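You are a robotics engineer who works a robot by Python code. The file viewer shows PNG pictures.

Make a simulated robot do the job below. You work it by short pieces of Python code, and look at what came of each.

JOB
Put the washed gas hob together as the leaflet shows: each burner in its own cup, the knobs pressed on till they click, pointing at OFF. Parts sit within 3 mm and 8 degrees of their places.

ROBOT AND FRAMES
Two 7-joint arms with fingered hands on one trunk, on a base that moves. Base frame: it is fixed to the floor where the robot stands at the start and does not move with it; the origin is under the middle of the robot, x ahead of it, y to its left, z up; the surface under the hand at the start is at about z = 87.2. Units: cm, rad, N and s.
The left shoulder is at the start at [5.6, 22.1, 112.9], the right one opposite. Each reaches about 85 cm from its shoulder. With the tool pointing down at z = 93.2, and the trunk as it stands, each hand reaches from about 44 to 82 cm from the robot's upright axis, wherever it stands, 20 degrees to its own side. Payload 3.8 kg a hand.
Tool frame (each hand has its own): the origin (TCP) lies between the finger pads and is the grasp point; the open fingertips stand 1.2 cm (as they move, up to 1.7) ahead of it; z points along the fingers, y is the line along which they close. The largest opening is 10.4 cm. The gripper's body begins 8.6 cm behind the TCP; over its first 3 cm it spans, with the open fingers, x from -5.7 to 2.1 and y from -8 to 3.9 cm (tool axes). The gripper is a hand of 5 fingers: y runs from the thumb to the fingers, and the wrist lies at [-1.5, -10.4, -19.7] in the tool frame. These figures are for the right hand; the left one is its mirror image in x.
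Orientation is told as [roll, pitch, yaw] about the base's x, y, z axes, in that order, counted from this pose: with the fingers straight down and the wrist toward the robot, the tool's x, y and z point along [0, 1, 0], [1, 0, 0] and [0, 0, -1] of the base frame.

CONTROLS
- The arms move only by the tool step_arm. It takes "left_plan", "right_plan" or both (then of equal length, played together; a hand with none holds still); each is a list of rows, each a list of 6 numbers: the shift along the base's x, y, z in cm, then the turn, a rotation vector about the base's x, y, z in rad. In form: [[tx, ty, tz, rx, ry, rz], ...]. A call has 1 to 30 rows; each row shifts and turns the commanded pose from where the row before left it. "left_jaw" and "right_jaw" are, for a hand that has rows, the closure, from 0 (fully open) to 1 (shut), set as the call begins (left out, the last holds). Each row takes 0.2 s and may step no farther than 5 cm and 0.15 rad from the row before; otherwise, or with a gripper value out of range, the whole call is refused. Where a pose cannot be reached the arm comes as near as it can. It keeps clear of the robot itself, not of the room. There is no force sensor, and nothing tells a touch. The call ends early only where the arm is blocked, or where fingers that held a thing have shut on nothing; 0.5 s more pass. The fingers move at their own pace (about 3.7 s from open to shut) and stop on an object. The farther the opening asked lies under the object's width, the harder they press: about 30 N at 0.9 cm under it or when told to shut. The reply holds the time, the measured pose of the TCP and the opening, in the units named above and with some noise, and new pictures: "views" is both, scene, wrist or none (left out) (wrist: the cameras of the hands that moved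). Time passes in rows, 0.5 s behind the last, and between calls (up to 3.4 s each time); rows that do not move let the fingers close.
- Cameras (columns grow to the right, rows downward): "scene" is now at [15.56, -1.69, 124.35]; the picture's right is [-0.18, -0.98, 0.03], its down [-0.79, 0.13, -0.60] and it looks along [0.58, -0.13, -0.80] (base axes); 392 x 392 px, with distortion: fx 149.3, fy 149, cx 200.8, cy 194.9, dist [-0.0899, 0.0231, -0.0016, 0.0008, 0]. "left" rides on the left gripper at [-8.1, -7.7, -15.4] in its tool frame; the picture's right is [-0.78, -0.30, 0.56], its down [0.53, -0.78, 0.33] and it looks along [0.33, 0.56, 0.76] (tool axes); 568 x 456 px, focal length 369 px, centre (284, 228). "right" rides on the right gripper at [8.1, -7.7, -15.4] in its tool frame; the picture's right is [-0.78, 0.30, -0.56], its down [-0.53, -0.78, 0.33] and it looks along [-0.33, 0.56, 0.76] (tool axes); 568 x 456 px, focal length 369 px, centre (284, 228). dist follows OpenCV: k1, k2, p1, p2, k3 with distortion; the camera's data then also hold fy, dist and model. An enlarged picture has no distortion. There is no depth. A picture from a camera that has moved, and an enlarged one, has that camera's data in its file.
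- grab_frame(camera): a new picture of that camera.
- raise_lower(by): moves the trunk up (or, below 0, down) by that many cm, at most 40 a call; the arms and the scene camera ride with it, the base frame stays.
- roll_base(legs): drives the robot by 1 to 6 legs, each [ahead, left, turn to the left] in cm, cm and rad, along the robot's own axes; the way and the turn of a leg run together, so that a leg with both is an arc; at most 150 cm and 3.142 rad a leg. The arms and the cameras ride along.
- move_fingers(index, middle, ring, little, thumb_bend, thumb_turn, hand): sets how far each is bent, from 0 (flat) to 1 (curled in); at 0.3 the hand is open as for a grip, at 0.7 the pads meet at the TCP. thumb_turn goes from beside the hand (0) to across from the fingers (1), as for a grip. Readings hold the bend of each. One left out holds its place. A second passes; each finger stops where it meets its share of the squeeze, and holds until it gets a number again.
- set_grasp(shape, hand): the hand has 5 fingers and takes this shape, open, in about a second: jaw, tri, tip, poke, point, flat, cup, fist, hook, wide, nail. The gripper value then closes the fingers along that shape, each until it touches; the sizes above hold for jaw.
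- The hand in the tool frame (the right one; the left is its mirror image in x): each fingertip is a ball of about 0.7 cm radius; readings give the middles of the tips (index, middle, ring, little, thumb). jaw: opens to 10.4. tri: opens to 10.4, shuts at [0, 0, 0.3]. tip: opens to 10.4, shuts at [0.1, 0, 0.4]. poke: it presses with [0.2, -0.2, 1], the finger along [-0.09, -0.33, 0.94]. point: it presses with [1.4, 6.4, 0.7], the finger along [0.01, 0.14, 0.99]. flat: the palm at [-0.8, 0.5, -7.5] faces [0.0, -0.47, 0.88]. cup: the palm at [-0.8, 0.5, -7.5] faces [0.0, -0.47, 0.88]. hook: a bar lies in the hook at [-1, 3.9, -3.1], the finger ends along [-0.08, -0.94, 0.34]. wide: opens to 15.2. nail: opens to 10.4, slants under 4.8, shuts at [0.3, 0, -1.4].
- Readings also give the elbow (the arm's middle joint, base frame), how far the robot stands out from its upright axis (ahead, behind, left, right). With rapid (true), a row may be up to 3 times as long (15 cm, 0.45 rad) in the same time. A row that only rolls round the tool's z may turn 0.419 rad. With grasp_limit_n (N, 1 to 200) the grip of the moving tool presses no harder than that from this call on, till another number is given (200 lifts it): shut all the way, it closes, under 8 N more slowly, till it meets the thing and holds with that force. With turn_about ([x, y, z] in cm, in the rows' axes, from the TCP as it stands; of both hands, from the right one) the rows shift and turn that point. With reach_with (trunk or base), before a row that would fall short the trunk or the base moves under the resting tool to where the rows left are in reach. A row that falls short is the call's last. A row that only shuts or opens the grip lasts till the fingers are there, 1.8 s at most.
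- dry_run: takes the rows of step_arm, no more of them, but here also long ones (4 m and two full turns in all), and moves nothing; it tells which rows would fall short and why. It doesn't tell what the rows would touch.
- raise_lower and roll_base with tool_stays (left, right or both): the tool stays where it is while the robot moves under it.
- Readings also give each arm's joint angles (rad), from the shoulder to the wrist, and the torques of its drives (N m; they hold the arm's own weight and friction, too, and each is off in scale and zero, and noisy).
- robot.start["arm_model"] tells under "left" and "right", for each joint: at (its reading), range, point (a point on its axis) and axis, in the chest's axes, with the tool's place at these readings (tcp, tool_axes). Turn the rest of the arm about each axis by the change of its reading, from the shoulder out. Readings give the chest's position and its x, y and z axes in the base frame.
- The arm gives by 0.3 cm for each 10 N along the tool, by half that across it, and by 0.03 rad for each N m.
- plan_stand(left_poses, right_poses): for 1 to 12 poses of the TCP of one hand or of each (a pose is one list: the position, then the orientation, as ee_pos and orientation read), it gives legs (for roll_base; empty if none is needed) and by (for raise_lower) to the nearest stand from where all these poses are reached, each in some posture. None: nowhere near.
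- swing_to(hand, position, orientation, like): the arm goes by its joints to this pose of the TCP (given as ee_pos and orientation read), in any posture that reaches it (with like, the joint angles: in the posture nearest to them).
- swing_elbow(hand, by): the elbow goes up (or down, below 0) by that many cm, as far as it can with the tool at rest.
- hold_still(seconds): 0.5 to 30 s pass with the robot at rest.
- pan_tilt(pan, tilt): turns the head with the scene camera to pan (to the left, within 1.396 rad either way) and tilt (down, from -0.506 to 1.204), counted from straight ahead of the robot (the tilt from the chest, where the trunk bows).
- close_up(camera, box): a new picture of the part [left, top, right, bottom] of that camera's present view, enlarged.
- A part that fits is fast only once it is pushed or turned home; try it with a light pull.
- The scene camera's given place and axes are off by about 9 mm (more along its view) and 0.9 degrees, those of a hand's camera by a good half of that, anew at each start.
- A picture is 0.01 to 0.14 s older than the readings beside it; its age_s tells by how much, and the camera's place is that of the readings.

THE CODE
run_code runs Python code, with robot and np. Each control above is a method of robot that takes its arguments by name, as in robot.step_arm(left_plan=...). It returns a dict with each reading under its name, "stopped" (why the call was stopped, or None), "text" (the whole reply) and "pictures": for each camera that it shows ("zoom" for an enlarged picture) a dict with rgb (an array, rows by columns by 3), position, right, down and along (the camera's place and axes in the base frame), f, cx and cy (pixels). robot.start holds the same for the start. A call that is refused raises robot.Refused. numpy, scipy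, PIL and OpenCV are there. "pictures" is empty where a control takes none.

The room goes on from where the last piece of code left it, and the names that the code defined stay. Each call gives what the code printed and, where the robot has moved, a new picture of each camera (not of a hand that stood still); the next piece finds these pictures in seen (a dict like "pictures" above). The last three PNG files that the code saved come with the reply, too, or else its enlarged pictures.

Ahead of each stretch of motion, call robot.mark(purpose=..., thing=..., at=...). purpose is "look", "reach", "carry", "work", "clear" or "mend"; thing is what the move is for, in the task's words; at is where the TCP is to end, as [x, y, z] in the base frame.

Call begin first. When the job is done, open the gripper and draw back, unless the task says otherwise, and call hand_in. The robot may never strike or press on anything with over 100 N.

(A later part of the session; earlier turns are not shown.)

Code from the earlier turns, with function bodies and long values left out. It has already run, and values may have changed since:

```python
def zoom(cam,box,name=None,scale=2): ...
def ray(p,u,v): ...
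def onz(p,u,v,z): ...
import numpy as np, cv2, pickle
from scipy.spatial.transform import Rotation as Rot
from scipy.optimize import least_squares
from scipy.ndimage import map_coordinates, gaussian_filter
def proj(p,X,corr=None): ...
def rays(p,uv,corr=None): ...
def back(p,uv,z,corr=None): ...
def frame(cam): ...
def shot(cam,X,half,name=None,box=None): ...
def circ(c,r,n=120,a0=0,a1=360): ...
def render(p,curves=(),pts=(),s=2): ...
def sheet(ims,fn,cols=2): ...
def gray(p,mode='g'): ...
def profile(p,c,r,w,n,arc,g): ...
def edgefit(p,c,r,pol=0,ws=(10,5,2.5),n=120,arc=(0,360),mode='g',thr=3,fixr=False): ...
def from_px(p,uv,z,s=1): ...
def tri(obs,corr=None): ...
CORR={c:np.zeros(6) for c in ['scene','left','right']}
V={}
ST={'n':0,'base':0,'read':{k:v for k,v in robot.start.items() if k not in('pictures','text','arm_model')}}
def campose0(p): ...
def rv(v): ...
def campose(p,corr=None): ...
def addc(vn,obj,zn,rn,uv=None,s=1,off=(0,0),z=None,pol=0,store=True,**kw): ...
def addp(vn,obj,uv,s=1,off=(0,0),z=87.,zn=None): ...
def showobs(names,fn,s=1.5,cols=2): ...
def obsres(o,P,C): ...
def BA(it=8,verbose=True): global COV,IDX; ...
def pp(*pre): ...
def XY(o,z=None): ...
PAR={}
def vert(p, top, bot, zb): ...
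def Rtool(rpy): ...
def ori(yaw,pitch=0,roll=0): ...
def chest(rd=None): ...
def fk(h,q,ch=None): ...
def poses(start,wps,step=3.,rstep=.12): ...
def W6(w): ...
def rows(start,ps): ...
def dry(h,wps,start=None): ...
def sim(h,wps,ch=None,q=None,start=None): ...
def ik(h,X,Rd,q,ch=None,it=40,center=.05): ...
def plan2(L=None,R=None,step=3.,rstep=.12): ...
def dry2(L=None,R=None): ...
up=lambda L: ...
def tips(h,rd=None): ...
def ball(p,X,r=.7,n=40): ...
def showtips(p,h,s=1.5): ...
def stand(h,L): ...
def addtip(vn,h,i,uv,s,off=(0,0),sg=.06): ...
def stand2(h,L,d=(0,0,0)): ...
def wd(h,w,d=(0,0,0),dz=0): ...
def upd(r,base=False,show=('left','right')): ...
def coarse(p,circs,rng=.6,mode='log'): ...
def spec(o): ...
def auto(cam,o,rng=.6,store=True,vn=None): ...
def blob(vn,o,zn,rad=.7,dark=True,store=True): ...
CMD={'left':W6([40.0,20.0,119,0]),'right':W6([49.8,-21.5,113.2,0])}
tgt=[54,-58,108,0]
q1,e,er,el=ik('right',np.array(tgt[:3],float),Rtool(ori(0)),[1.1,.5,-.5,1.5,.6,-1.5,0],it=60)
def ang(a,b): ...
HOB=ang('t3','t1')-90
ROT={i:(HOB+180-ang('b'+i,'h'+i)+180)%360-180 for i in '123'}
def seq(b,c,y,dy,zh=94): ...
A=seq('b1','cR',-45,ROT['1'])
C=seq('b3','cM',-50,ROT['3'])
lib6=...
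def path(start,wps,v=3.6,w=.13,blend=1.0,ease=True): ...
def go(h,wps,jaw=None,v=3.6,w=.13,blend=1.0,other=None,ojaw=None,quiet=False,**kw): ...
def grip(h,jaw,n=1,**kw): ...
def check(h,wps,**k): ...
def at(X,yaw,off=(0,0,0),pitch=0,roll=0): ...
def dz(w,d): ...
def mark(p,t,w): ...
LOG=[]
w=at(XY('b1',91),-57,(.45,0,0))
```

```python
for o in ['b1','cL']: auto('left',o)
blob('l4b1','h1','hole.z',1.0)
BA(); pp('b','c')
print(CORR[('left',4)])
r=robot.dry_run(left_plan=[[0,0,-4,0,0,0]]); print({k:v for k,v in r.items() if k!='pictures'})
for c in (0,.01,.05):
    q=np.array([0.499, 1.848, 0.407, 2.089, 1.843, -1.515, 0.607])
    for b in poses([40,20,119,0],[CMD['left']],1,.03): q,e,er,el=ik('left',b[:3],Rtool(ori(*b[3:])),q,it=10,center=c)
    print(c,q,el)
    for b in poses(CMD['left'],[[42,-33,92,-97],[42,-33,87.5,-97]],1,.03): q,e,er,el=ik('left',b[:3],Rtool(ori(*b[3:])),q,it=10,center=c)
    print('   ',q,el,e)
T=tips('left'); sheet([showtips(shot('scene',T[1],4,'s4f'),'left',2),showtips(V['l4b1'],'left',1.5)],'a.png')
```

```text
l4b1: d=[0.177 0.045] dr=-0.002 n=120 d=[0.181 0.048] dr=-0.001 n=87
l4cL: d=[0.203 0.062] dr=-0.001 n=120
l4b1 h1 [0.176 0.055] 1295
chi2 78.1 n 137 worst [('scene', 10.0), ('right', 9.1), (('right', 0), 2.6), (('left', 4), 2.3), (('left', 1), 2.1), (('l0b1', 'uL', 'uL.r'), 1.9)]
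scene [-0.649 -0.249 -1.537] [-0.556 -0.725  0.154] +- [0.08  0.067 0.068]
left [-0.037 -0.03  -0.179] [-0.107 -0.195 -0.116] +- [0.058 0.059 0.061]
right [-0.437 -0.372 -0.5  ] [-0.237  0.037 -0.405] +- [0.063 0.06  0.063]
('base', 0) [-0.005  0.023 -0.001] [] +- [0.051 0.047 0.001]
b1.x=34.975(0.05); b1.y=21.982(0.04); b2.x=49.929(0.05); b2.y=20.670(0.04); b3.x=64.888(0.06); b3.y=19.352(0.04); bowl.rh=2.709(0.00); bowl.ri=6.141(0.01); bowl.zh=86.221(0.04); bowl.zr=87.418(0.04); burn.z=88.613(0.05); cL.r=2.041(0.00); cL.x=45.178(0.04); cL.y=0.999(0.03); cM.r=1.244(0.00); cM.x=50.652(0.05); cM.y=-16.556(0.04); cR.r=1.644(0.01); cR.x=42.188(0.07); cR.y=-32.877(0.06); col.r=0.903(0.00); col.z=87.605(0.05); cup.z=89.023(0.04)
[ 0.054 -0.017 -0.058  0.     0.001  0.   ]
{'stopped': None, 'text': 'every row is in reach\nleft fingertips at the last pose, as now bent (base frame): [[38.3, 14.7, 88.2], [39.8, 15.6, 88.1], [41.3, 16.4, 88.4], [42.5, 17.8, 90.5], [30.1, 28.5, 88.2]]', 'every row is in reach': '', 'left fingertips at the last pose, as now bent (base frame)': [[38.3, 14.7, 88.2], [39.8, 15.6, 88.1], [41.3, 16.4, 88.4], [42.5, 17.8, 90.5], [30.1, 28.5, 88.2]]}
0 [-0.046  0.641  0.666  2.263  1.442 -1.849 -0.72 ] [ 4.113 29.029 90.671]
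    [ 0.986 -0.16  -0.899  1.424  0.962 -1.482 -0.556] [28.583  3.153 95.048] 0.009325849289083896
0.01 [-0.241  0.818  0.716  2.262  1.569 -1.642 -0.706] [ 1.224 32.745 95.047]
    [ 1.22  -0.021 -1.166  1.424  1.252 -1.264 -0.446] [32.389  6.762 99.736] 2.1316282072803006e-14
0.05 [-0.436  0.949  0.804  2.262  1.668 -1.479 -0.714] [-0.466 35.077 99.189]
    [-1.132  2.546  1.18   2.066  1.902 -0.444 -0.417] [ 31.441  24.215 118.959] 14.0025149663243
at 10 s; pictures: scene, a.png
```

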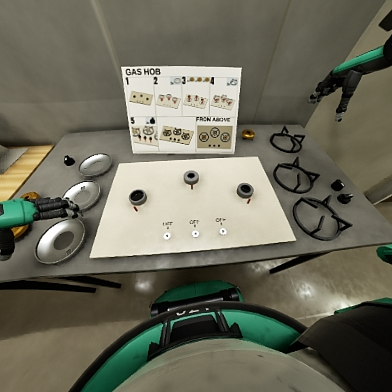

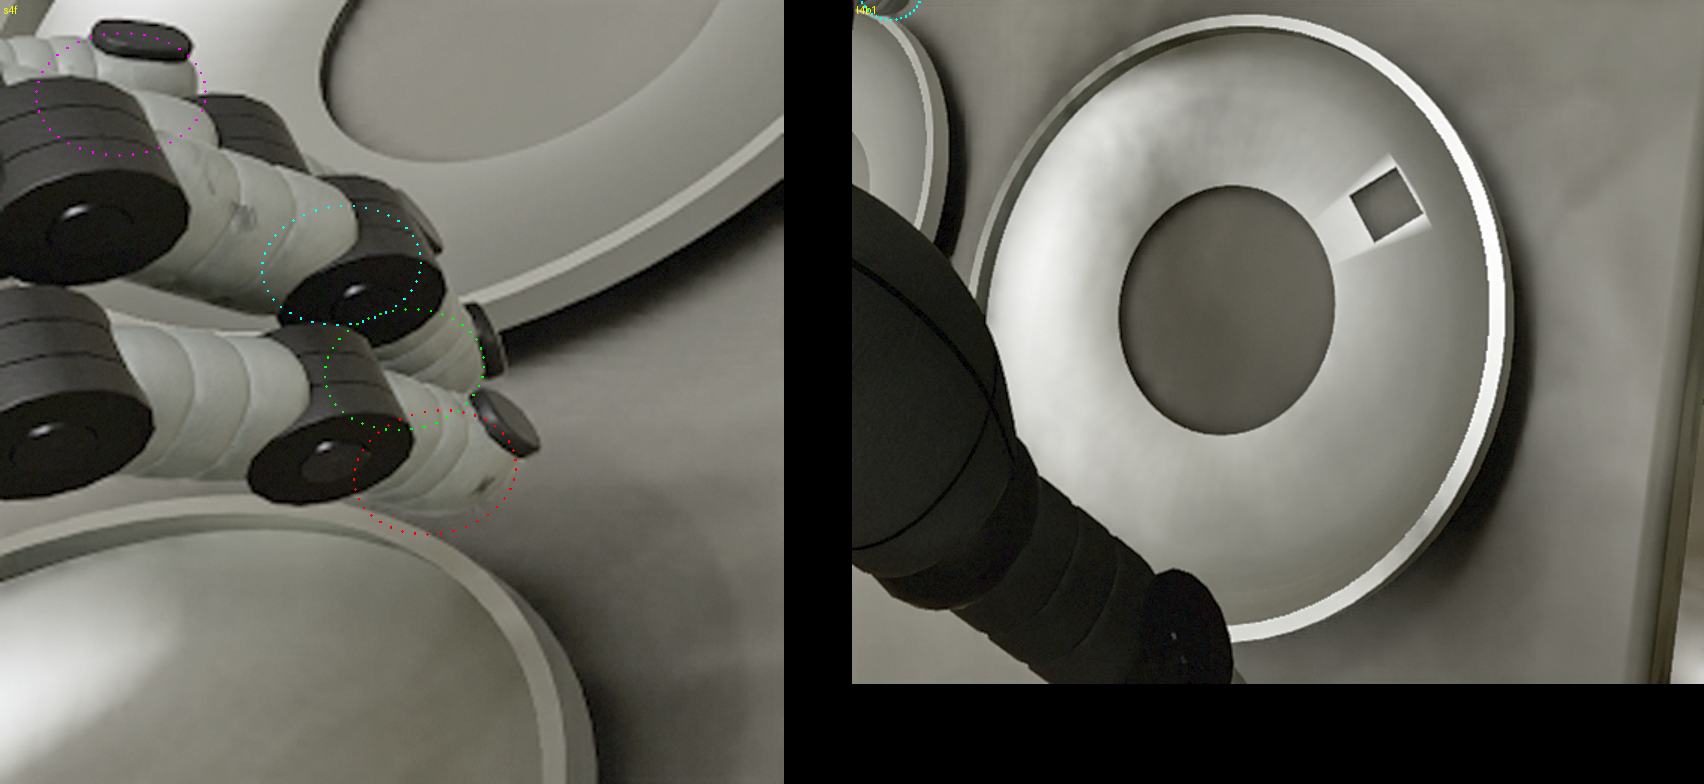

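```python
def sim(h,wps,q=None,start=None,c=.004):
    q=np.array(ST['read'][h+'_joint angles']) if q is None else q; a=CMD[h] if start is None else start
    for w in wps:
        worst=0; low=None
        for b in poses(a,[w],2,.06):
            q,e,er,el=ik(h,b[:3],Rtool(ori(*b[3:])),q,it=10,center=2*c); worst=max(worst,e+er*20)
            cl=np.hypot(max(0,24.3+.088*el[1]-el[0]),max(0,el[2]-87.2)); low=cl if low is None else min(low,cl)
        print(np.round(w[:4],1),'q',np.round(q,2),'err',round(worst,2),'elbow',np.round(el),'clear',round(low,1)); a=w
    return q
def swung(h,by,q=None,w=None):
    q=np.array(ST['read'][h+'_joint angles']) if q is None else q; p,R,pts,axs=fk(h,q); z0=pts[3][2]
    for _ in range(300):
        p1,R1,pts,axs=fk(h,q)
        if abs(pts[3][2]-z0)>=abs(by): break
        n=np.linalg.svd(np.r_[np.cross(axs,p1-pts).T/30,axs.T])[2][-1]
        s=np.sign(fk(h,q+n*1e-3)[2][3][2]-pts[3][2])*np.sign(by); q=ik(h,p,R,q+s*n*.02,it=3,center=0)[0]
    return q
def sq(b,c,y,dy): return [[*XY(b),86.4,y],[*XY(c),87.6,y+dy]]
S=sq('b1','cR',-57,-40)+sq('b3','cM',-55,70)+sq('b2','cL',-115,160)
for by in (0,5,9): print(by); sim('left',S,swung('left',by))
```

```text
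0
[ 35.   22.   86.4 -57. ] q [-0.23  0.7   0.63  2.22  1.44 -1.64 -0.81] err 0.0 elbow [ 1. 30. 92.] clear 25.9
[ 42.2 -32.9  87.6 -97. ] q [ 1.06 -0.11 -0.98  1.42  1.06 -1.42 -0.52] err 0.0 elbow [30.  5. 96.] clear 4.4
[ 64.9  19.4  86.4 -55. ] q [ 1.13  0.67 -0.55  1.    1.36 -1.38 -0.95] err 0.0 elbow [ 28.  27. 102.] clear 8.1
[ 50.7 -16.6  87.6  15. ] q [ 1.    0.1  -1.03  1.76  0.16 -1.91  1.26] err 0.0 elbow [29. 11. 95.] clear 7.2
[  49.9   20.7   86.4 -115. ] q [ 1.08  0.92 -0.75  1.27  1.78 -1.84 -1.71] err 0.0 elbow [ 23.  32. 103.] clear 7.1
[45.2  1.  87.6 45. ] q [ 1.44  0.71 -1.47  2.16  0.79 -1.99  2.1 ] err 0.0 elbow [ 30.  27. 106.] clear 10.7
5
[ 35.   22.   86.4 -57. ] q [-0.43  0.88  0.69  2.22  1.57 -1.43 -0.8 ] err 0.0 elbow [-1. 34. 98.] clear 29.9
[ 42.2 -32.9  87.6 -97. ] q [ 1.12 -0.07 -1.05  1.42  1.14 -1.36 -0.49] err 0.0 elbow [31.  6. 98.] clear 6.3
[ 64.9  19.4  86.4 -55. ] q [ 1.16  0.7  -0.64  1.    1.43 -1.35 -0.94] err 0.0 elbow [ 27.  28. 102.] clear 9.5
[ 50.7 -16.6  87.6  15. ] q [ 1.06  0.14 -1.09  1.76  0.24 -1.9   1.32] err 0.0 elbow [30. 11. 96.] clear 8.6
[  49.9   20.7   86.4 -115. ] q [ 1.12  0.95 -0.83  1.27  1.82 -1.81 -1.72] err 0.0 elbow [ 23.  33. 104.] clear 8.6
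[45.2  1.  87.6 45. ] q [ 1.45  0.71 -1.48  2.16  0.8  -1.98  2.1 ] err 0.0 elbow [ 30.  27. 107.] clear 11.4
9
[ 35.   22.   86.4 -57. ] q [-0.61  1.    0.77  2.22  1.66 -1.28 -0.81] err 0.0 elbow [ -2.  36. 101.] clear 32.4
[ 42.2 -32.9  87.6 -97. ] q [-1.13  2.55  1.18  2.06  1.91 -0.45 -0.42] err 18.11 elbow [ 31.  24. 119.] clear 29.7
[ 64.9  19.4  86.4 -55. ] q [-1.13  2.41  0.74  1.    2.8  -0.86 -1.26] err 16.46 elbow [ 29.  28. 117.] clear 30.0
[ 50.7 -16.6  87.6  15. ] q [-1.13  2.55  1.19  2.1   0.99 -1.24  1.89] err 11.41 elbow [ 31.  24. 119.] clear 31.2
[  49.9   20.7   86.4 -115. ] q [-1.13  2.17  0.92  1.27  2.49 -1.43 -1.96] err 9.94 elbow [ 25.  33. 116.] clear 29.2
[45.2  1.  87.6 45. ] q [-1.06  2.55  1.05  2.16  1.16 -1.6   2.36] err 0.0 elbow [ 31.  24. 120.] clear 29.5
at 10 s; pictures: none, as the robot has not moved
```

```python
q=sim('left',[S[0],[46,8,94,-68]]); q=swung('left',12,q); sim('left',S[1:]+sq('uL','cL',-20,0)+sq('uS','cM',-20,0),q,[46,8,94,-68])
print('trunk +8')
sv=ST['read']; ST['read']=dict(sv); ST['read']['chest position']=list(np.array(sv['chest position'])+[0,0,8]); sim('left',S); ST['read']=sv
```

```text
[ 35.   22.   86.4 -57. ] q [-0.23  0.7   0.63  2.22  1.44 -1.64 -0.81] err 0.0 elbow [ 1. 30. 92.] clear 25.9
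[ 46   8  94 -68] q [ 0.67  0.87 -0.24  2.03  1.47 -1.57 -0.49] err 0.0 elbow [18. 32. 98.] clear 13.6
[ 42.2 -32.9  87.6 -97. ] q [ 1.39  0.04 -1.35  1.42  1.45 -1.11 -0.41] err 0.0 elbow [ 34.   8. 104.] clear 16.5
[ 64.9  19.4  86.4 -55. ] q [ 1.33  0.81 -1.05  1.    1.73 -1.2  -0.94] err 0.0 elbow [ 27.  30. 106.] clear 16.2
[ 50.7 -16.6  87.6  15. ] q [ 1.34  0.23 -1.35  1.76  0.55 -1.8   1.57] err 0.0 elbow [ 34.  14. 102.] clear 15.2
[  49.9   20.7   86.4 -115. ] q [ 1.33  1.02 -1.18  1.27  1.99 -1.69 -1.76] err 0.0 elbow [ 23.  34. 107.] clear 15.4
[45.2  1.  87.6 45. ] q [ 1.44  0.71 -1.47  2.16  0.79 -1.99  2.1 ] err 0.0 elbow [ 30.  27. 106.] clear 15.6
[ 40.1  37.   86.4 -20. ] q [ 1.44  1.93 -1.56  1.91  1.92 -0.71 -0.56] err 0.0 elbow [ -1.  38. 115.] clear 19.9
[ 45.2   1.   87.6 -20. ] q [ 1.37  1.13 -1.39  2.32  0.85 -1.15  0.95] err 0.0 elbow [ 21.  35. 108.] clear 22.0
[ 50.7  37.4  86.4 -20. ] q [ 1.33  1.58 -1.37  1.57  1.87 -0.78 -0.5 ] err 0.0 elbow [  9.  39. 112.] clear 23.0
[ 50.7 -16.6  87.6 -20. ] q [ 1.41  0.45 -1.41  1.88  0.74 -1.35  1.08] err 0.0 elbow [ 33.  20. 105.] clear 17.6
trunk +8
[ 35.   22.   86.4 -57. ] q [-0.28  0.59  0.52  2.12  1.3  -1.52 -0.99] err 0.0 elbow [-1. 28. 99.] clear 30.0
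[ 42.2 -32.9  87.6 -97. ] q [ 0.84 -0.17 -0.89  1.33  0.86 -1.38 -0.7 ] err 0.0 elbow [ 26.   3. 100.] clear 9.5
[ 64.9  19.4  86.4 -55. ] q [ 1.02  0.54 -0.39  0.87  1.22 -1.32 -1.1 ] err 0.0 elbow [ 28.  24. 106.] clear 11.4
[ 50.7 -16.6  87.6  15. ] q [ 0.65 -0.02 -0.86  1.68 -0.22 -1.72  1.05] err 0.0 elbow [22.  7. 96.] clear 9.4
[  49.9   20.7   86.4 -115. ] q [ 0.92  0.82 -0.65  1.17  1.61 -1.79 -1.84] err 0.0 elbow [ 23.  30. 107.] clear 9.3
[45.2  1.  87.6 45. ] q [ 0.37  0.21 -0.62  2.08 -0.38 -1.98  1.22] err 0.0 elbow [15. 15. 93.] clear 12.0
at 10 s; pictures: none, as the robot has not moved
```

```python
w=at(XY('b1',86.6),-57,(.45,0,0))
go('left',[w],jaw=0.085,v=1.5)
print(tips('left'))
auto('left','b1'); auto('left','cL')
T=tips('left'); sheet([showtips(shot('scene',T[1],3,'s5f'),'left',2),showtips(shot('left',T[1],3,'l5f'),'left',1.5),showtips(shot('left',T[4],3,'l5t'),'left',1.5),showtips(shot('scene',T[4],3,'s5t'),'left',2)],'a.png')
```

```text
st 5 t 11.1 stopped: None
left [34.76, 21.75, 86.54] [ -0.06  -0.17 -56.89] gap 13.98 q [-0.222, 0.67, 0.644, 2.243, 1.429, -1.665, -0.808] elbow [0.62, 29.66, 92.03] 
  tips [[-0.61, 7.64, -0.97], [1.08, 7.5, -0.77], [2.81, 7.68, -1.15], [4.48, 7.33, -3.24], [-0.04, -7.58, -0.86]] bend [0.2, 0.2, 0.18, 0.08, 0.0, 1.0] tau [4.51, 7.28, 4.42, 3.06, 0.34, 0.51, 0.01]
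  left cmd [ 34.598  21.737  86.6   -57.      0.      0.   ] err [ 0.162  0.013 -0.06 ] rows 5
NOTE ["left joints allow a turn about the tool's z of: [2.793, -0.698]"]
[[38.421 15.02  87.534]
 [39.76  16.06  87.331]
 [41.308 16.855 87.71 ]
 [42.514 18.067 89.797]
 [30.586 28.08  87.377]]
l5b1: d=[ 0.126 -0.128] dr=0.016 n=120 d=[ 0.14  -0.125] dr=0.045 n=61
l5cL: d=[ 0.253 -0.345] dr=0.023 n=91
at 11 s; pictures: scene, left, a.png
```

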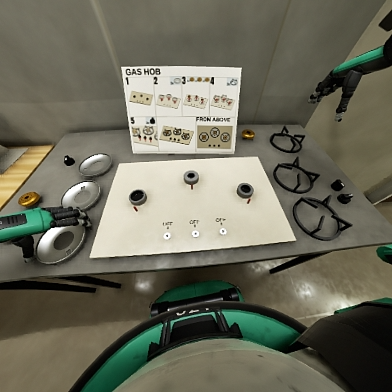

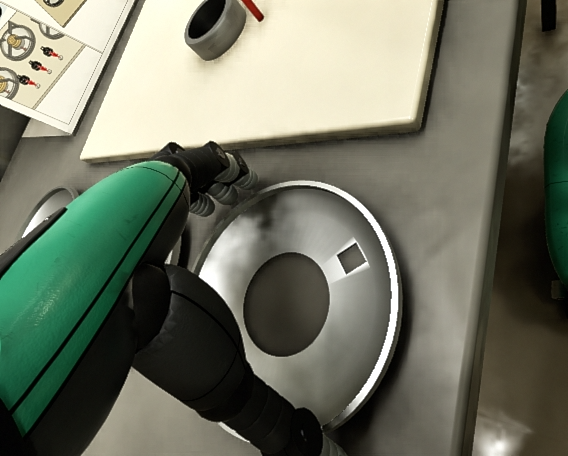

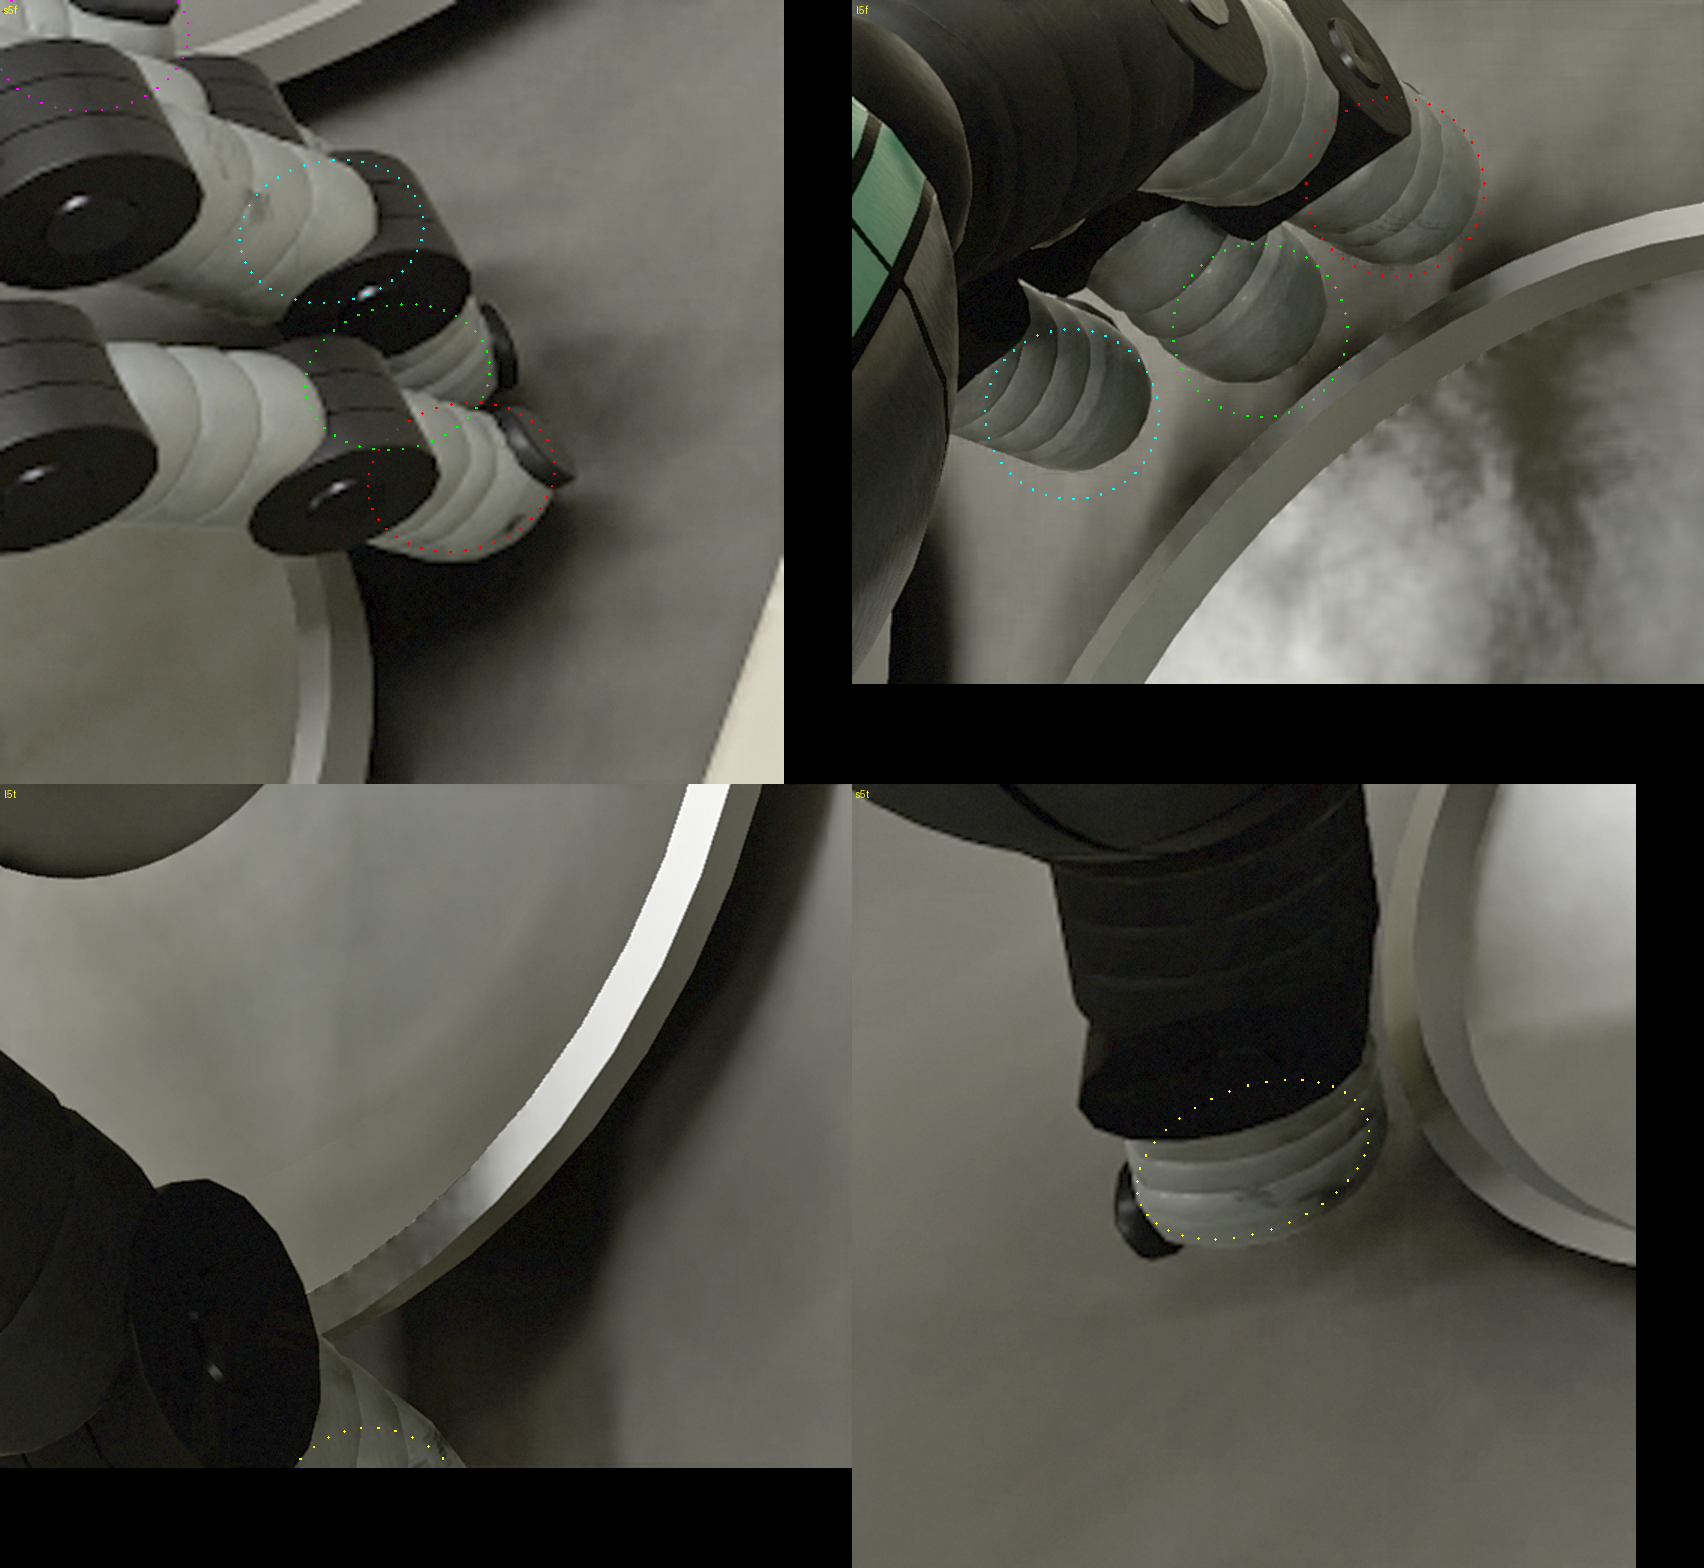

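```python
STSIG=[.09]*3+[.002]*3
BA(verbose=False)
grip('left',0.22,2,grasp_limit_n=14)
print(tips('left'))
auto('scene','b1',store=False); auto('left','b1',store=False); auto('left','cL')
T=tips('left'); sheet([showtips(shot('scene',T[1],3),'left',2),showtips(shot('left',T[1],3),'left',1.5),showtips(shot('left',T[4],3),'left',1.5),showtips(shot('scene',T[4],3),'left',2)],'a.png')
```

```text
st 6 t 12.6 stopped: None
left [34.62, 21.71, 86.75] [ -0.06  -0.17 -57.07] gap 12.19 q [-0.22, 0.67, 0.648, 2.243, 1.433, -1.667, -0.808] elbow [0.76, 29.66, 92.11] 
  tips [[-0.65, 6.83, -0.27], [1.07, 6.74, -0.03], [2.86, 6.4, -0.15], [4.34, 5.85, -2.19], [-0.08, -6.92, -0.41]] bend [0.25, 0.25, 0.27, 0.29, 0.0, 0.97] tau [4.08, 7.23, 3.82, 2.26, 0.23, 0.19, 0.09]
  err [ 0.022 -0.027  0.15 ]
[[37.787 15.625 87.041]
 [39.182 16.635 86.799]
 [40.5   17.894 86.916]
 [41.441 19.166 88.953]
 [30.79  27.476 87.139]]
s6b1: d=[ 0.008 -0.141] dr=0.002 n=120 d=[ 0.001 -0.14 ] dr=-0.005 n=74
l6b1: d=[-0.035  0.052] dr=-0.015 n=104 d=[-0.034  0.052] dr=-0.036 n=63
l6cL: d=[-0.066  0.206] dr=-0.003 n=98
at 13 s; pictures: scene, left, a.png
```

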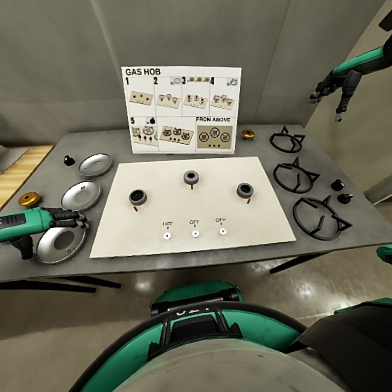

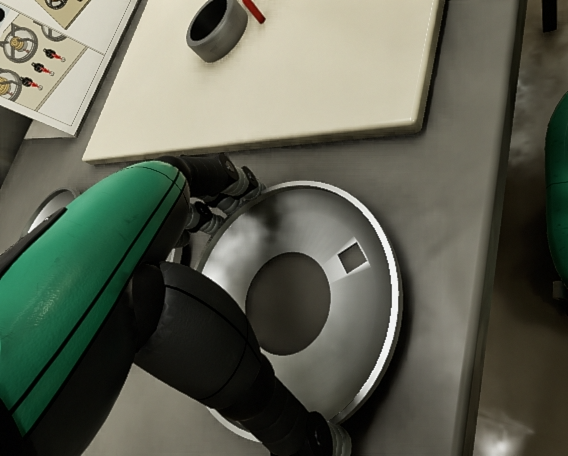

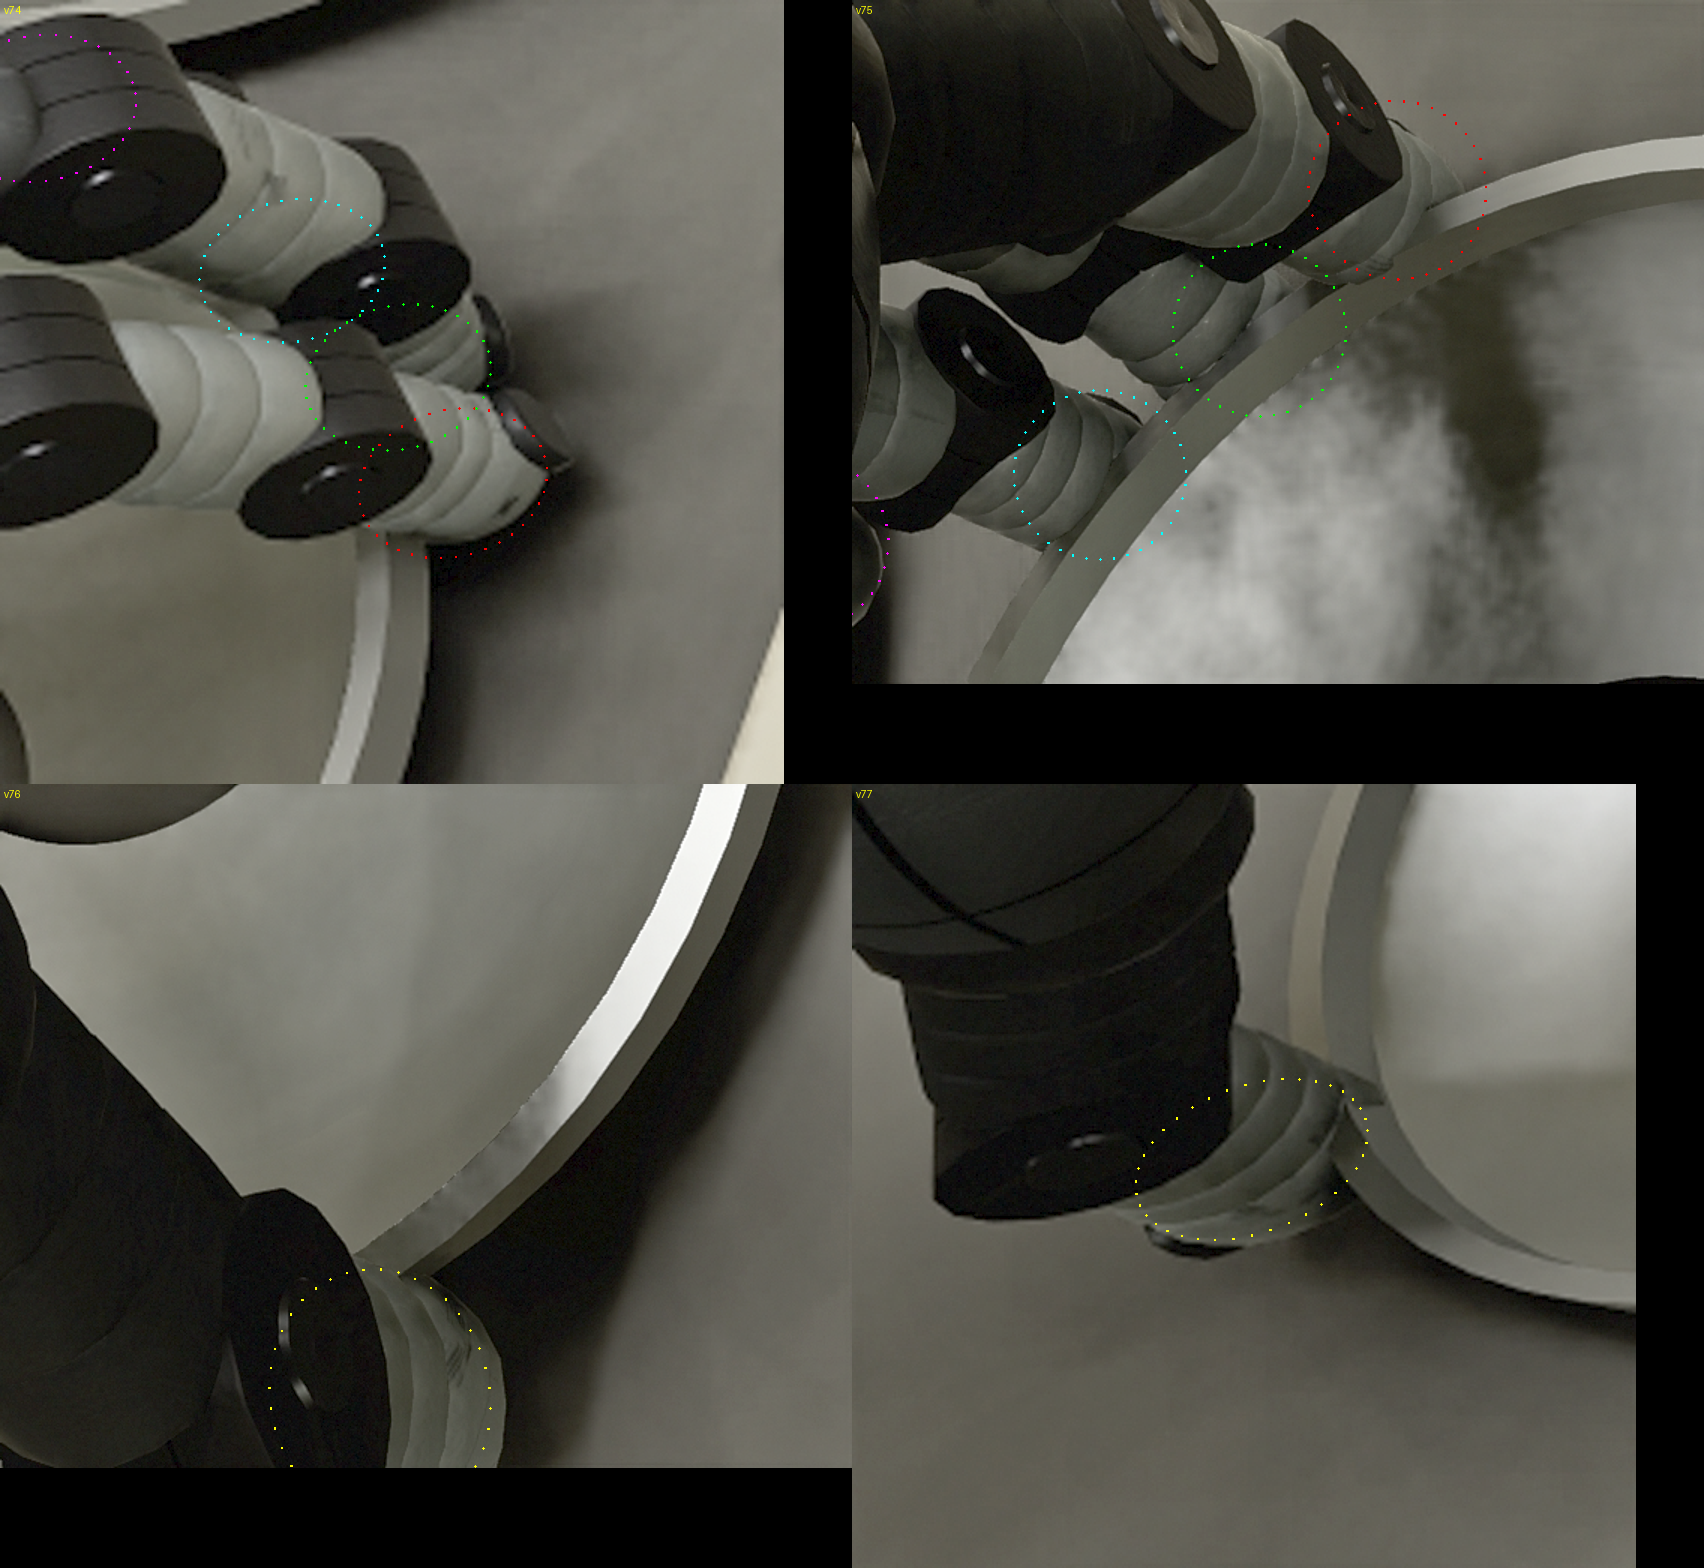

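```python
mark('carry','first drip bowl to the right cup',at(XY('cR',87.9),-97,(.45,0,0)))
go('left',[dz(CMD['left'],1),dz(CMD['left'],5)],jaw=.25,v=[.8,2])
p=shot('scene',CMD['left'][:3],8.5); q=shot('left',CMD['left'][:3],7.2)
sheet([render(p),render(q,s=1.5)],'a.png')
```

```text
st 7 t 14.2 stopped: None
left [34.57, 21.85, 91.62] [ -0.06  -0.06 -57.07] gap 12.02 q [-0.169, 0.777, 0.709, 2.267, 1.55, -1.714, -0.691] elbow [2.57, 31.65, 93.77] 
  tips [[-0.65, 6.83, -0.27], [1.07, 6.74, -0.03], [2.68, 6.56, -0.31], [4.34, 5.85, -2.19], [-0.01, -7.01, -0.36]] bend [0.25, 0.25, 0.27, 0.29, 0.02, 0.97] tau [5.25, 8.58, 4.83, 1.77, 0.48, 0.51, 0.11]
  left cmd [ 34.598  21.737  91.6   -57.      0.      0.   ] err [-0.028  0.113  0.02 ] rows 6
NOTE ["left joints allow a turn about the tool's z of: [1.571, -0.524]"]
at 14 s; pictures: scene, left, a.png
```

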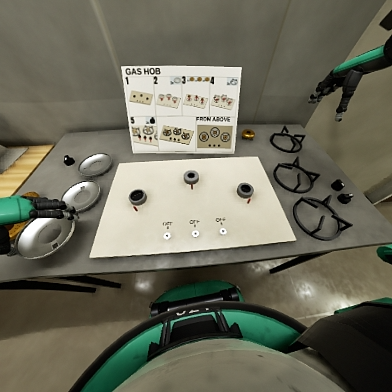

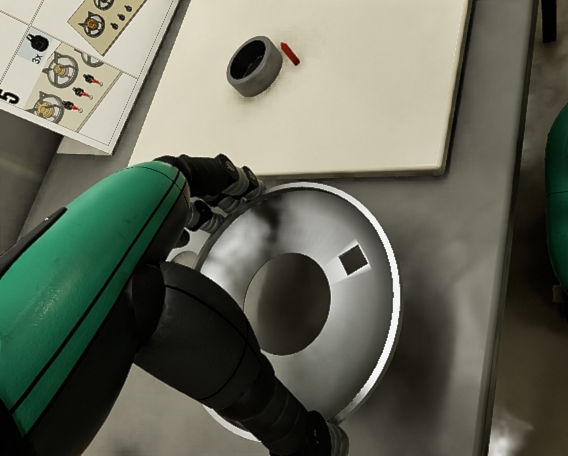

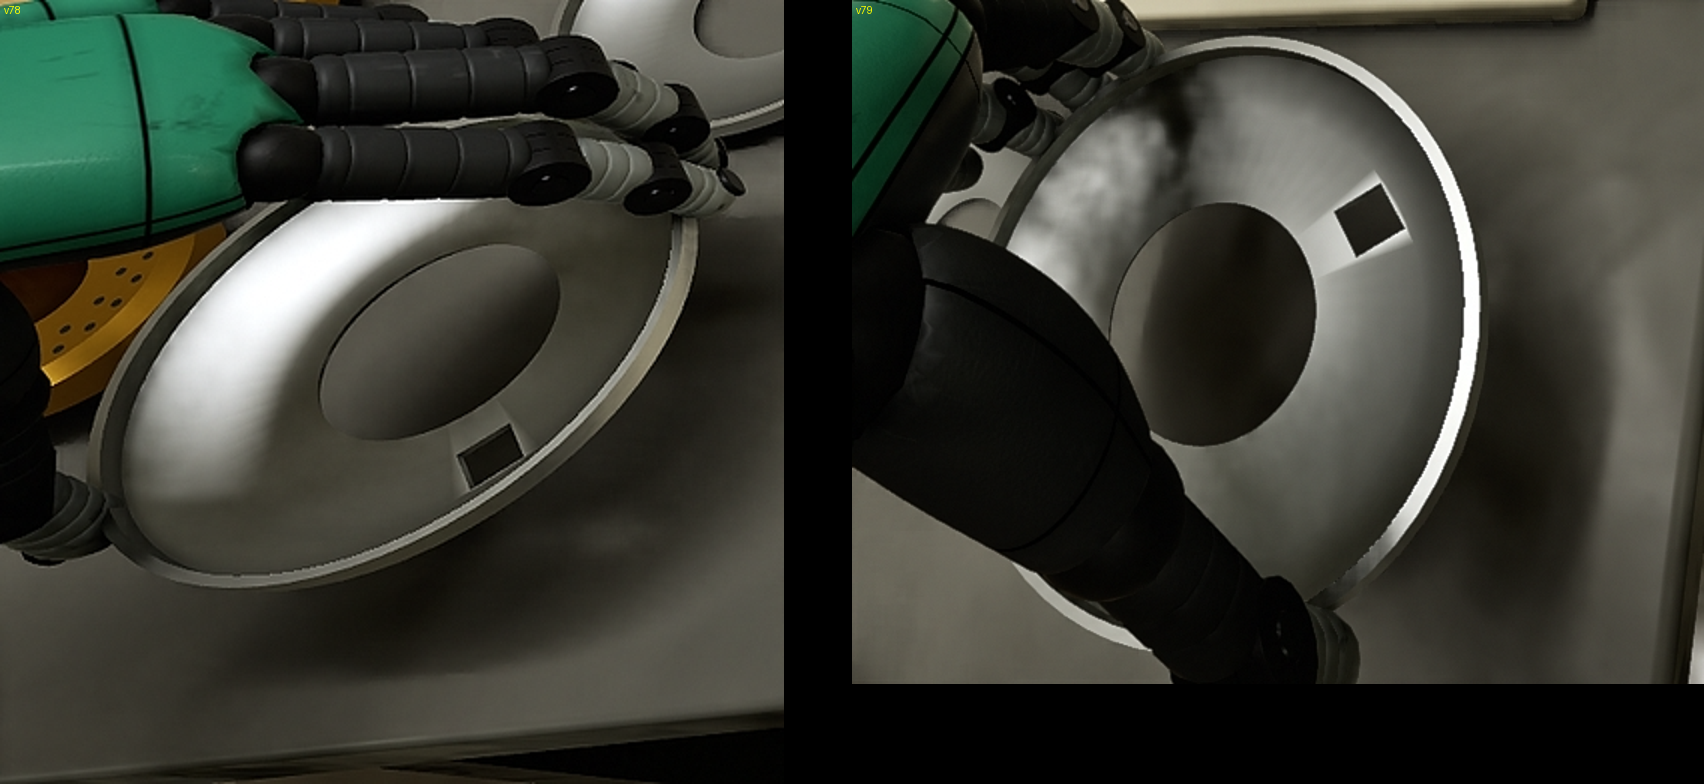

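```python
auto('left','cL')
go('left',[[46,8,93,-68]])
upd(robot.swing_elbow(hand='left',by=11),show=['left'])
w=at(XY('cR',90.9),-97.05,(.38,.12,0))
sim('left',[w,dz(w,-3)])
```

```text
l7cL: d=[0.208 0.08 ] dr=0.003 n=120
st 8 t 16.0 stopped: None
left [45.83, 7.99, 92.94] [ -0.06   0.11 -68.07] gap 11.94 q [0.641, 0.878, -0.241, 2.037, 1.459, -1.55, -0.501] elbow [18.03, 32.23, 97.17] 
  tips [[-0.69, 6.82, -0.21], [1.17, 6.78, -0.01], [2.74, 6.39, -0.13], [4.34, 5.85, -2.19], [-0.05, -6.92, -0.4]] bend [0.25, 0.25, 0.27, 0.29, 0.02, 0.98] tau [11.6, 5.2, 5.93, 2.14, 0.23, 0.67, 0.02]
  left cmd [ 46.   8.  93. -68.   0.   0.] err [-0.17 -0.01 -0.06] rows 7
NOTE ["left joints allow a turn about the tool's z of: [2.793, -3.316]"]
st 9 t 17.5 stopped: None
left [45.85, 8.01, 92.92] [  0.06   0.   -68.07] gap 11.87 q [1.115, 1.253, -0.892, 2.035, 1.752, -1.155, -0.518] elbow [16.92, 37.1, 108.0] 
  tips [[-0.69, 6.82, -0.21], [1.17, 6.78, -0.01], [2.74, 6.39, -0.13], [4.34, 5.85, -2.19], [-0.03, -6.87, -0.26]] bend [0.25, 0.25, 0.27, 0.29, 0.02, 0.97] tau [11.16, 3.57, 7.83, -0.32, 0.21, 0.67, 0.02]
[ 41.8 -32.7  90.9 -97. ] q [ 1.38  0.02 -1.26  1.46  1.41 -1.21 -0.37] err 0.0 elbow [ 34.   8. 104.] clear 15.6
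[ 41.8 -32.7  87.9 -97. ] q [ 1.34  0.03 -1.29  1.45  1.38 -1.16 -0.4 ] err 0.0 elbow [ 34.   8. 103.] clear 15.3
at 18 s; pictures: scene, left, 251_zoom.png
```

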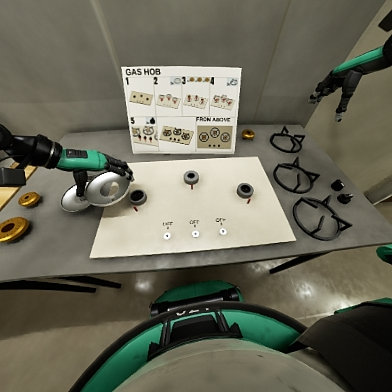

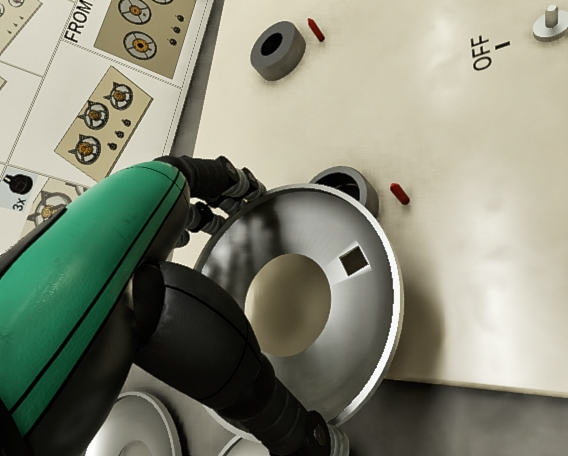

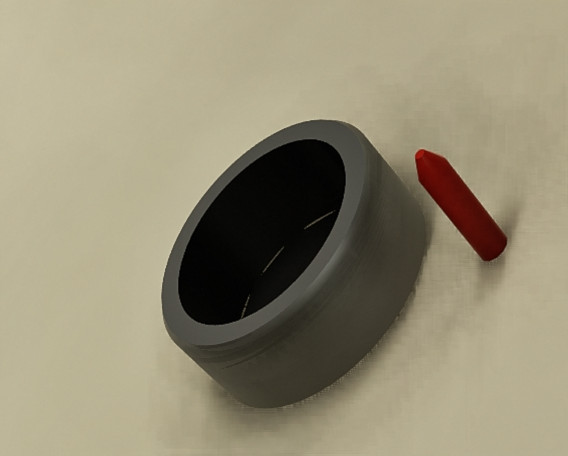

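```python
lib7=r'''
def bodyR(x): return rv([x[3],x[4],0])
def bcirc(x,z,r,a): return x[:3]+np.stack([r*np.cos(a),r*np.sin(a),z+0*a],1)@bodyR(x).T
def fitbody(views,circles,x0,prior=(1,1,1,.1,.1),ws=(4,2.5,2),rng=.8,xp=None,verbose=True,mode='log',thr=3):
    x=np.r_[x0,np.zeros(5-len(x0))].astype(float); xp=x.copy() if xp is None else np.array(xp,float); a=np.linspace(0,2*np.pi,120,endpoint=False)
    gs=[gray(p,mode) for p in views]
    def find(p,g,x,w):
        out=[]; H,W=g.shape
        for z,r,pol in circles:
            P=proj(p,bcirc(x,z,r,a)); T=proj(p,bcirc(x,z,r,a+.002))-P; O=proj(p,bcirc(x,z,r*1.01,a))-P
            N=np.stack([T[:,1],-T[:,0]],1); N/=np.linalg.norm(N,axis=1,keepdims=True); N*=np.sign((O*N).sum(1))[:,None]
            t=np.arange(-w,w+.01,.25); S=P[:,None]+N[:,None]*t[None,:,None]
            f=lambda S: map_coordinates(g,[S[...,1]-.5,S[...,0]-.5],order=1,mode='nearest')
            G=f(S+N[:,None]*.75)-f(S-N[:,None]*.75); G=G*pol if pol else abs(G); k=G.argmax(1)
            ok=(P[:,0]>3)&(P[:,0]<W-3)&(P[:,1]>3)&(P[:,1]<H-3)&(G.max(1)>thr)&(k>0)&(k<len(t)-1)
            out.append((p,z,r,a[ok],S[np.arange(len(a)),k][ok],N[ok]))
        return out
    def res(x,M): return np.concatenate([((proj(p,bcirc(x,z,r,aa))-E)*N).sum(1) for p,z,r,aa,E,N in M])
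    M=[]
    for p,g in zip(views,gs):
        y=x.copy(); y[:2]+=coarse(p,[(x[:3]+bodyR(x)@[0,0,z],r,pol) for z,r,pol in circles],rng,mode); y0=y.copy()
        for w in ws:
            m=find(p,g,y,w); y=least_squares(lambda y:np.r_[res(y,m),(y-y0)/np.array([.5,.5,.3,.03,.03])],y,loss='cauchy',f_scale=.7).x
        M+=find(p,g,y,1.5)
    for it in range(3):
        M2=[]
        for p,z,r,aa,E,N in M:
            o,d=rays(p,E); R=bodyR(x); ob=(o-x[:3])@R; db=d@R; B=ob+db*((z-ob[2])/db[:,2])[:,None]; M2.append((p,z,r,np.arctan2(B[:,1],B[:,0]) if it else aa,E,N))
        s=least_squares(lambda y:np.r_[res(y,M2)*.4,(y-xp)/np.array(prior)],x,loss='soft_l1',f_scale=.5); x=s.x
    sd=np.sqrt(np.diag(np.linalg.inv(s.jac.T@s.jac)))
    if verbose: print('body',x[:3],'tilt deg',np.degrees(x[3:]),'+-',sd[:3],np.degrees(sd[3:]),'rms',round(res(x,M2).std(),2),[len(m[3]) for m in M])
    return x
def showbody(p,x,circles,s=1.5,extra=()):
    a=np.linspace(0,6.283,70); return render(p,[bcirc(x,z,r,a) for z,r,_ in circles]+list(extra),s=s*(1.16 if p['cam']=='scene' else 1))
def toolest(p):
    """tool pose from the adjusted hand camera station"""
    o,R=campose0(p); s=CORR.get((p['cam'],p['st']),np.zeros(6)); o=o+R@s[:3]; R=R@rv(s[3:]); Rc,tc=MOUNT[p['cam']]; Rt=R@Rc.T
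    return o-Rt@tc,Rt
def square(p,x,a0,z=.2,R=4.3,h=.585,span=10):
    g=gray(p,'log'); best=[]; t=np.linspace(-.8,.8,9)*h; px=np.linalg.norm(campose(p)[0]-x[:3])/p['f']*1.2
    A=np.arange(-span,span,.2)+a0
    for a in A:
        Rm=bodyR(x)@rv([0,0,np.radians(a)]); v=[]
        for e in (h+px,h-px):
            L=np.concatenate([np.c_[R+t,0*t+e],np.c_[R+t,0*t-e]]); S=proj(p,x[:3]+np.c_[L,z+0*L[:,0]]@Rm.T); v.append(map_coordinates(g,[S[:,1]-.5,S[:,0]-.5],order=1))
        best.append(np.sqrt(np.abs((v[0]-v[1]).reshape(2,-1).mean(1))).sum())
    a=A[np.argmax(best)]; Rm=bodyR(x)@rv([0,0,np.radians(a)])
    return a,x[:3]+np.array([[R+i*h,j*h,z] for i in(-1,0,1) for j in(-1,0,1)])@Rm.T
'''
open('lib7.py','w').write(lib7); exec(lib7)
MOUNT={}
for h in ('left','right'):
    L={p['st']:p for p in V.values() if p['cam']==h}; T=[];Q=[]
    for p in L.values():
        o,R=campose0(p); Rt=Rtool(p['read'][h+'_orientation']); T.append(Rt.T@(o-p['read'][h+'_ee_pos'])); Q.append(Rt.T@R)
    print(h,np.mean(T,0),np.std(T,0),Rot.from_matrix(Q).mean().as_rotvec()*57.3); MOUNT[h]=(Rot.from_matrix(Q).mean().as_matrix(),np.array([8.1 if h=='right' else -8.1,-7.72,-15.4]))
auto('left','cM'); auto('left','sp1'); blob('l9sp1','t1','hob.z')
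for o in ['cL','cM','cR','sp1','sp3','uS']: auto('scene',o)
BA()
for st in (4,5,6,7,9):
    p=[p for p in V.values() if p['cam']=='left' and p['st']==st][0]; t,R=toolest(p); c=p['read']['cmd']['left']
    print(st,'est-cmd',t-c[:3],np.degrees(Rot.from_matrix(R@Rtool(ori(*c[3:])).T).as_rotvec()),'read-cmd',np.array(p['read']['left_ee_pos'])-c[:3])
BOWL=[(.2,PAR['bowl.rh'],1),(1.4,PAR['bowl.ri'],1)]
def held(h,off): c=CMD[h]; return c[:3]+Rtool(ori(*c[3:]))@np.array(off,float)
def intool(h,X): c=CMD[h]; return Rtool(ori(*c[3:])).T@(X-c[:3])
X=held('left',(.38,.12,.6)); vs=[shot('scene',X+[0,0,1],7.3),shot('left',X+[0,0,1],7.3)]
x=fitbody(vs,BOWL,X); off=intool('left',x[:3]); print(off)
sq_=[square(p,x,ang('b1','h1')-11) for p in vs]; print([s[0] for s in sq_],ang('b1','h1')-11)
sheet([showbody(p,x,BOWL,extra=[s[1]]) for p,s in zip(vs,sq_)],'a.png')
```

```text
left [ -8.13   -7.63  -15.407] [0.101 0.093 0.085] [ -38.669  -38.471 -143.613]
right [  8.07   -7.755 -15.44 ] [0.04  0.029 0.114] [-38.707  38.389 143.598]
l9cM: d=[-0.022  0.117] dr=-0.003 n=120
l9sp1: d=[-0.053  0.05 ] dr=-0.000 n=86
l9sp1 t1 [-0.066  0.05 ] 2351
s9cL: d=[-0.017 -0.055] dr=0.002 n=120
s9cM: d=[-0.015 -0.055] dr=0.003 n=120
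s9cR: d=[-0.004 -0.053] dr=-0.002 n=120
s9sp1: d=[-0.011 -0.055] dr=0.001 n=120
s9sp3: d=[-0.002 -0.055] dr=0.000 n=120
s9uS: d=[-0.049 -0.083] dr=0.001 n=120
chi2 86.1 n 156 worst [('scene', 9.9), ('right', 8.9), (('left', 5), 2.7), (('left', 7), 2.0), (('l0b1', 'uL', 'uL.r'), 1.9), (('left', 1), 1.9)]
scene [-0.674 -0.229 -1.539] [-0.543 -0.702  0.17 ] +- [0.084 0.075 0.076]
left [-0.007 -0.019 -0.159] [-0.089 -0.172 -0.081] +- [0.057 0.06  0.059]
right [-0.44  -0.361 -0.494] [-0.24   0.05  -0.387] +- [0.075 0.073 0.078]
('base', 0) [ 0.01   0.033 -0.001] [] +- [0.06  0.057 0.001]
4 est-cmd [-0.088 -0.056 -0.133] [-0.032 -0.099  0.028] read-cmd [-0.183  0.011 -0.16 ]
5 est-cmd [ 0.052 -0.072 -0.008] [-0.086  0.07   0.083] read-cmd [ 0.162  0.013 -0.06 ]
6 est-cmd [ 0.064 -0.078  0.086] [-0.293 -0.182  0.023] read-cmd [ 0.022 -0.027  0.15 ]
7 est-cmd [0.101 0.006 0.055] [-0.007  0.027  0.014] read-cmd [-0.028  0.113  0.02 ]
9 est-cmd [-0.076 -0.096 -0.113] [-0.118 -0.017  0.112] read-cmd [-0.15  0.01 -0.08]
body [46.384  8.107 92.167] tilt deg [ 0.663 -2.107] +- [0.017 0.012 0.019] [0.23  0.223] rms 0.82 [79, 89, 68, 47]
[0.396 0.045 0.833]
[np.float64(-156.43099709543026), np.float64(-157.23099709543027)] -156.03099709543022
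at 18 s; pictures: a.png
```

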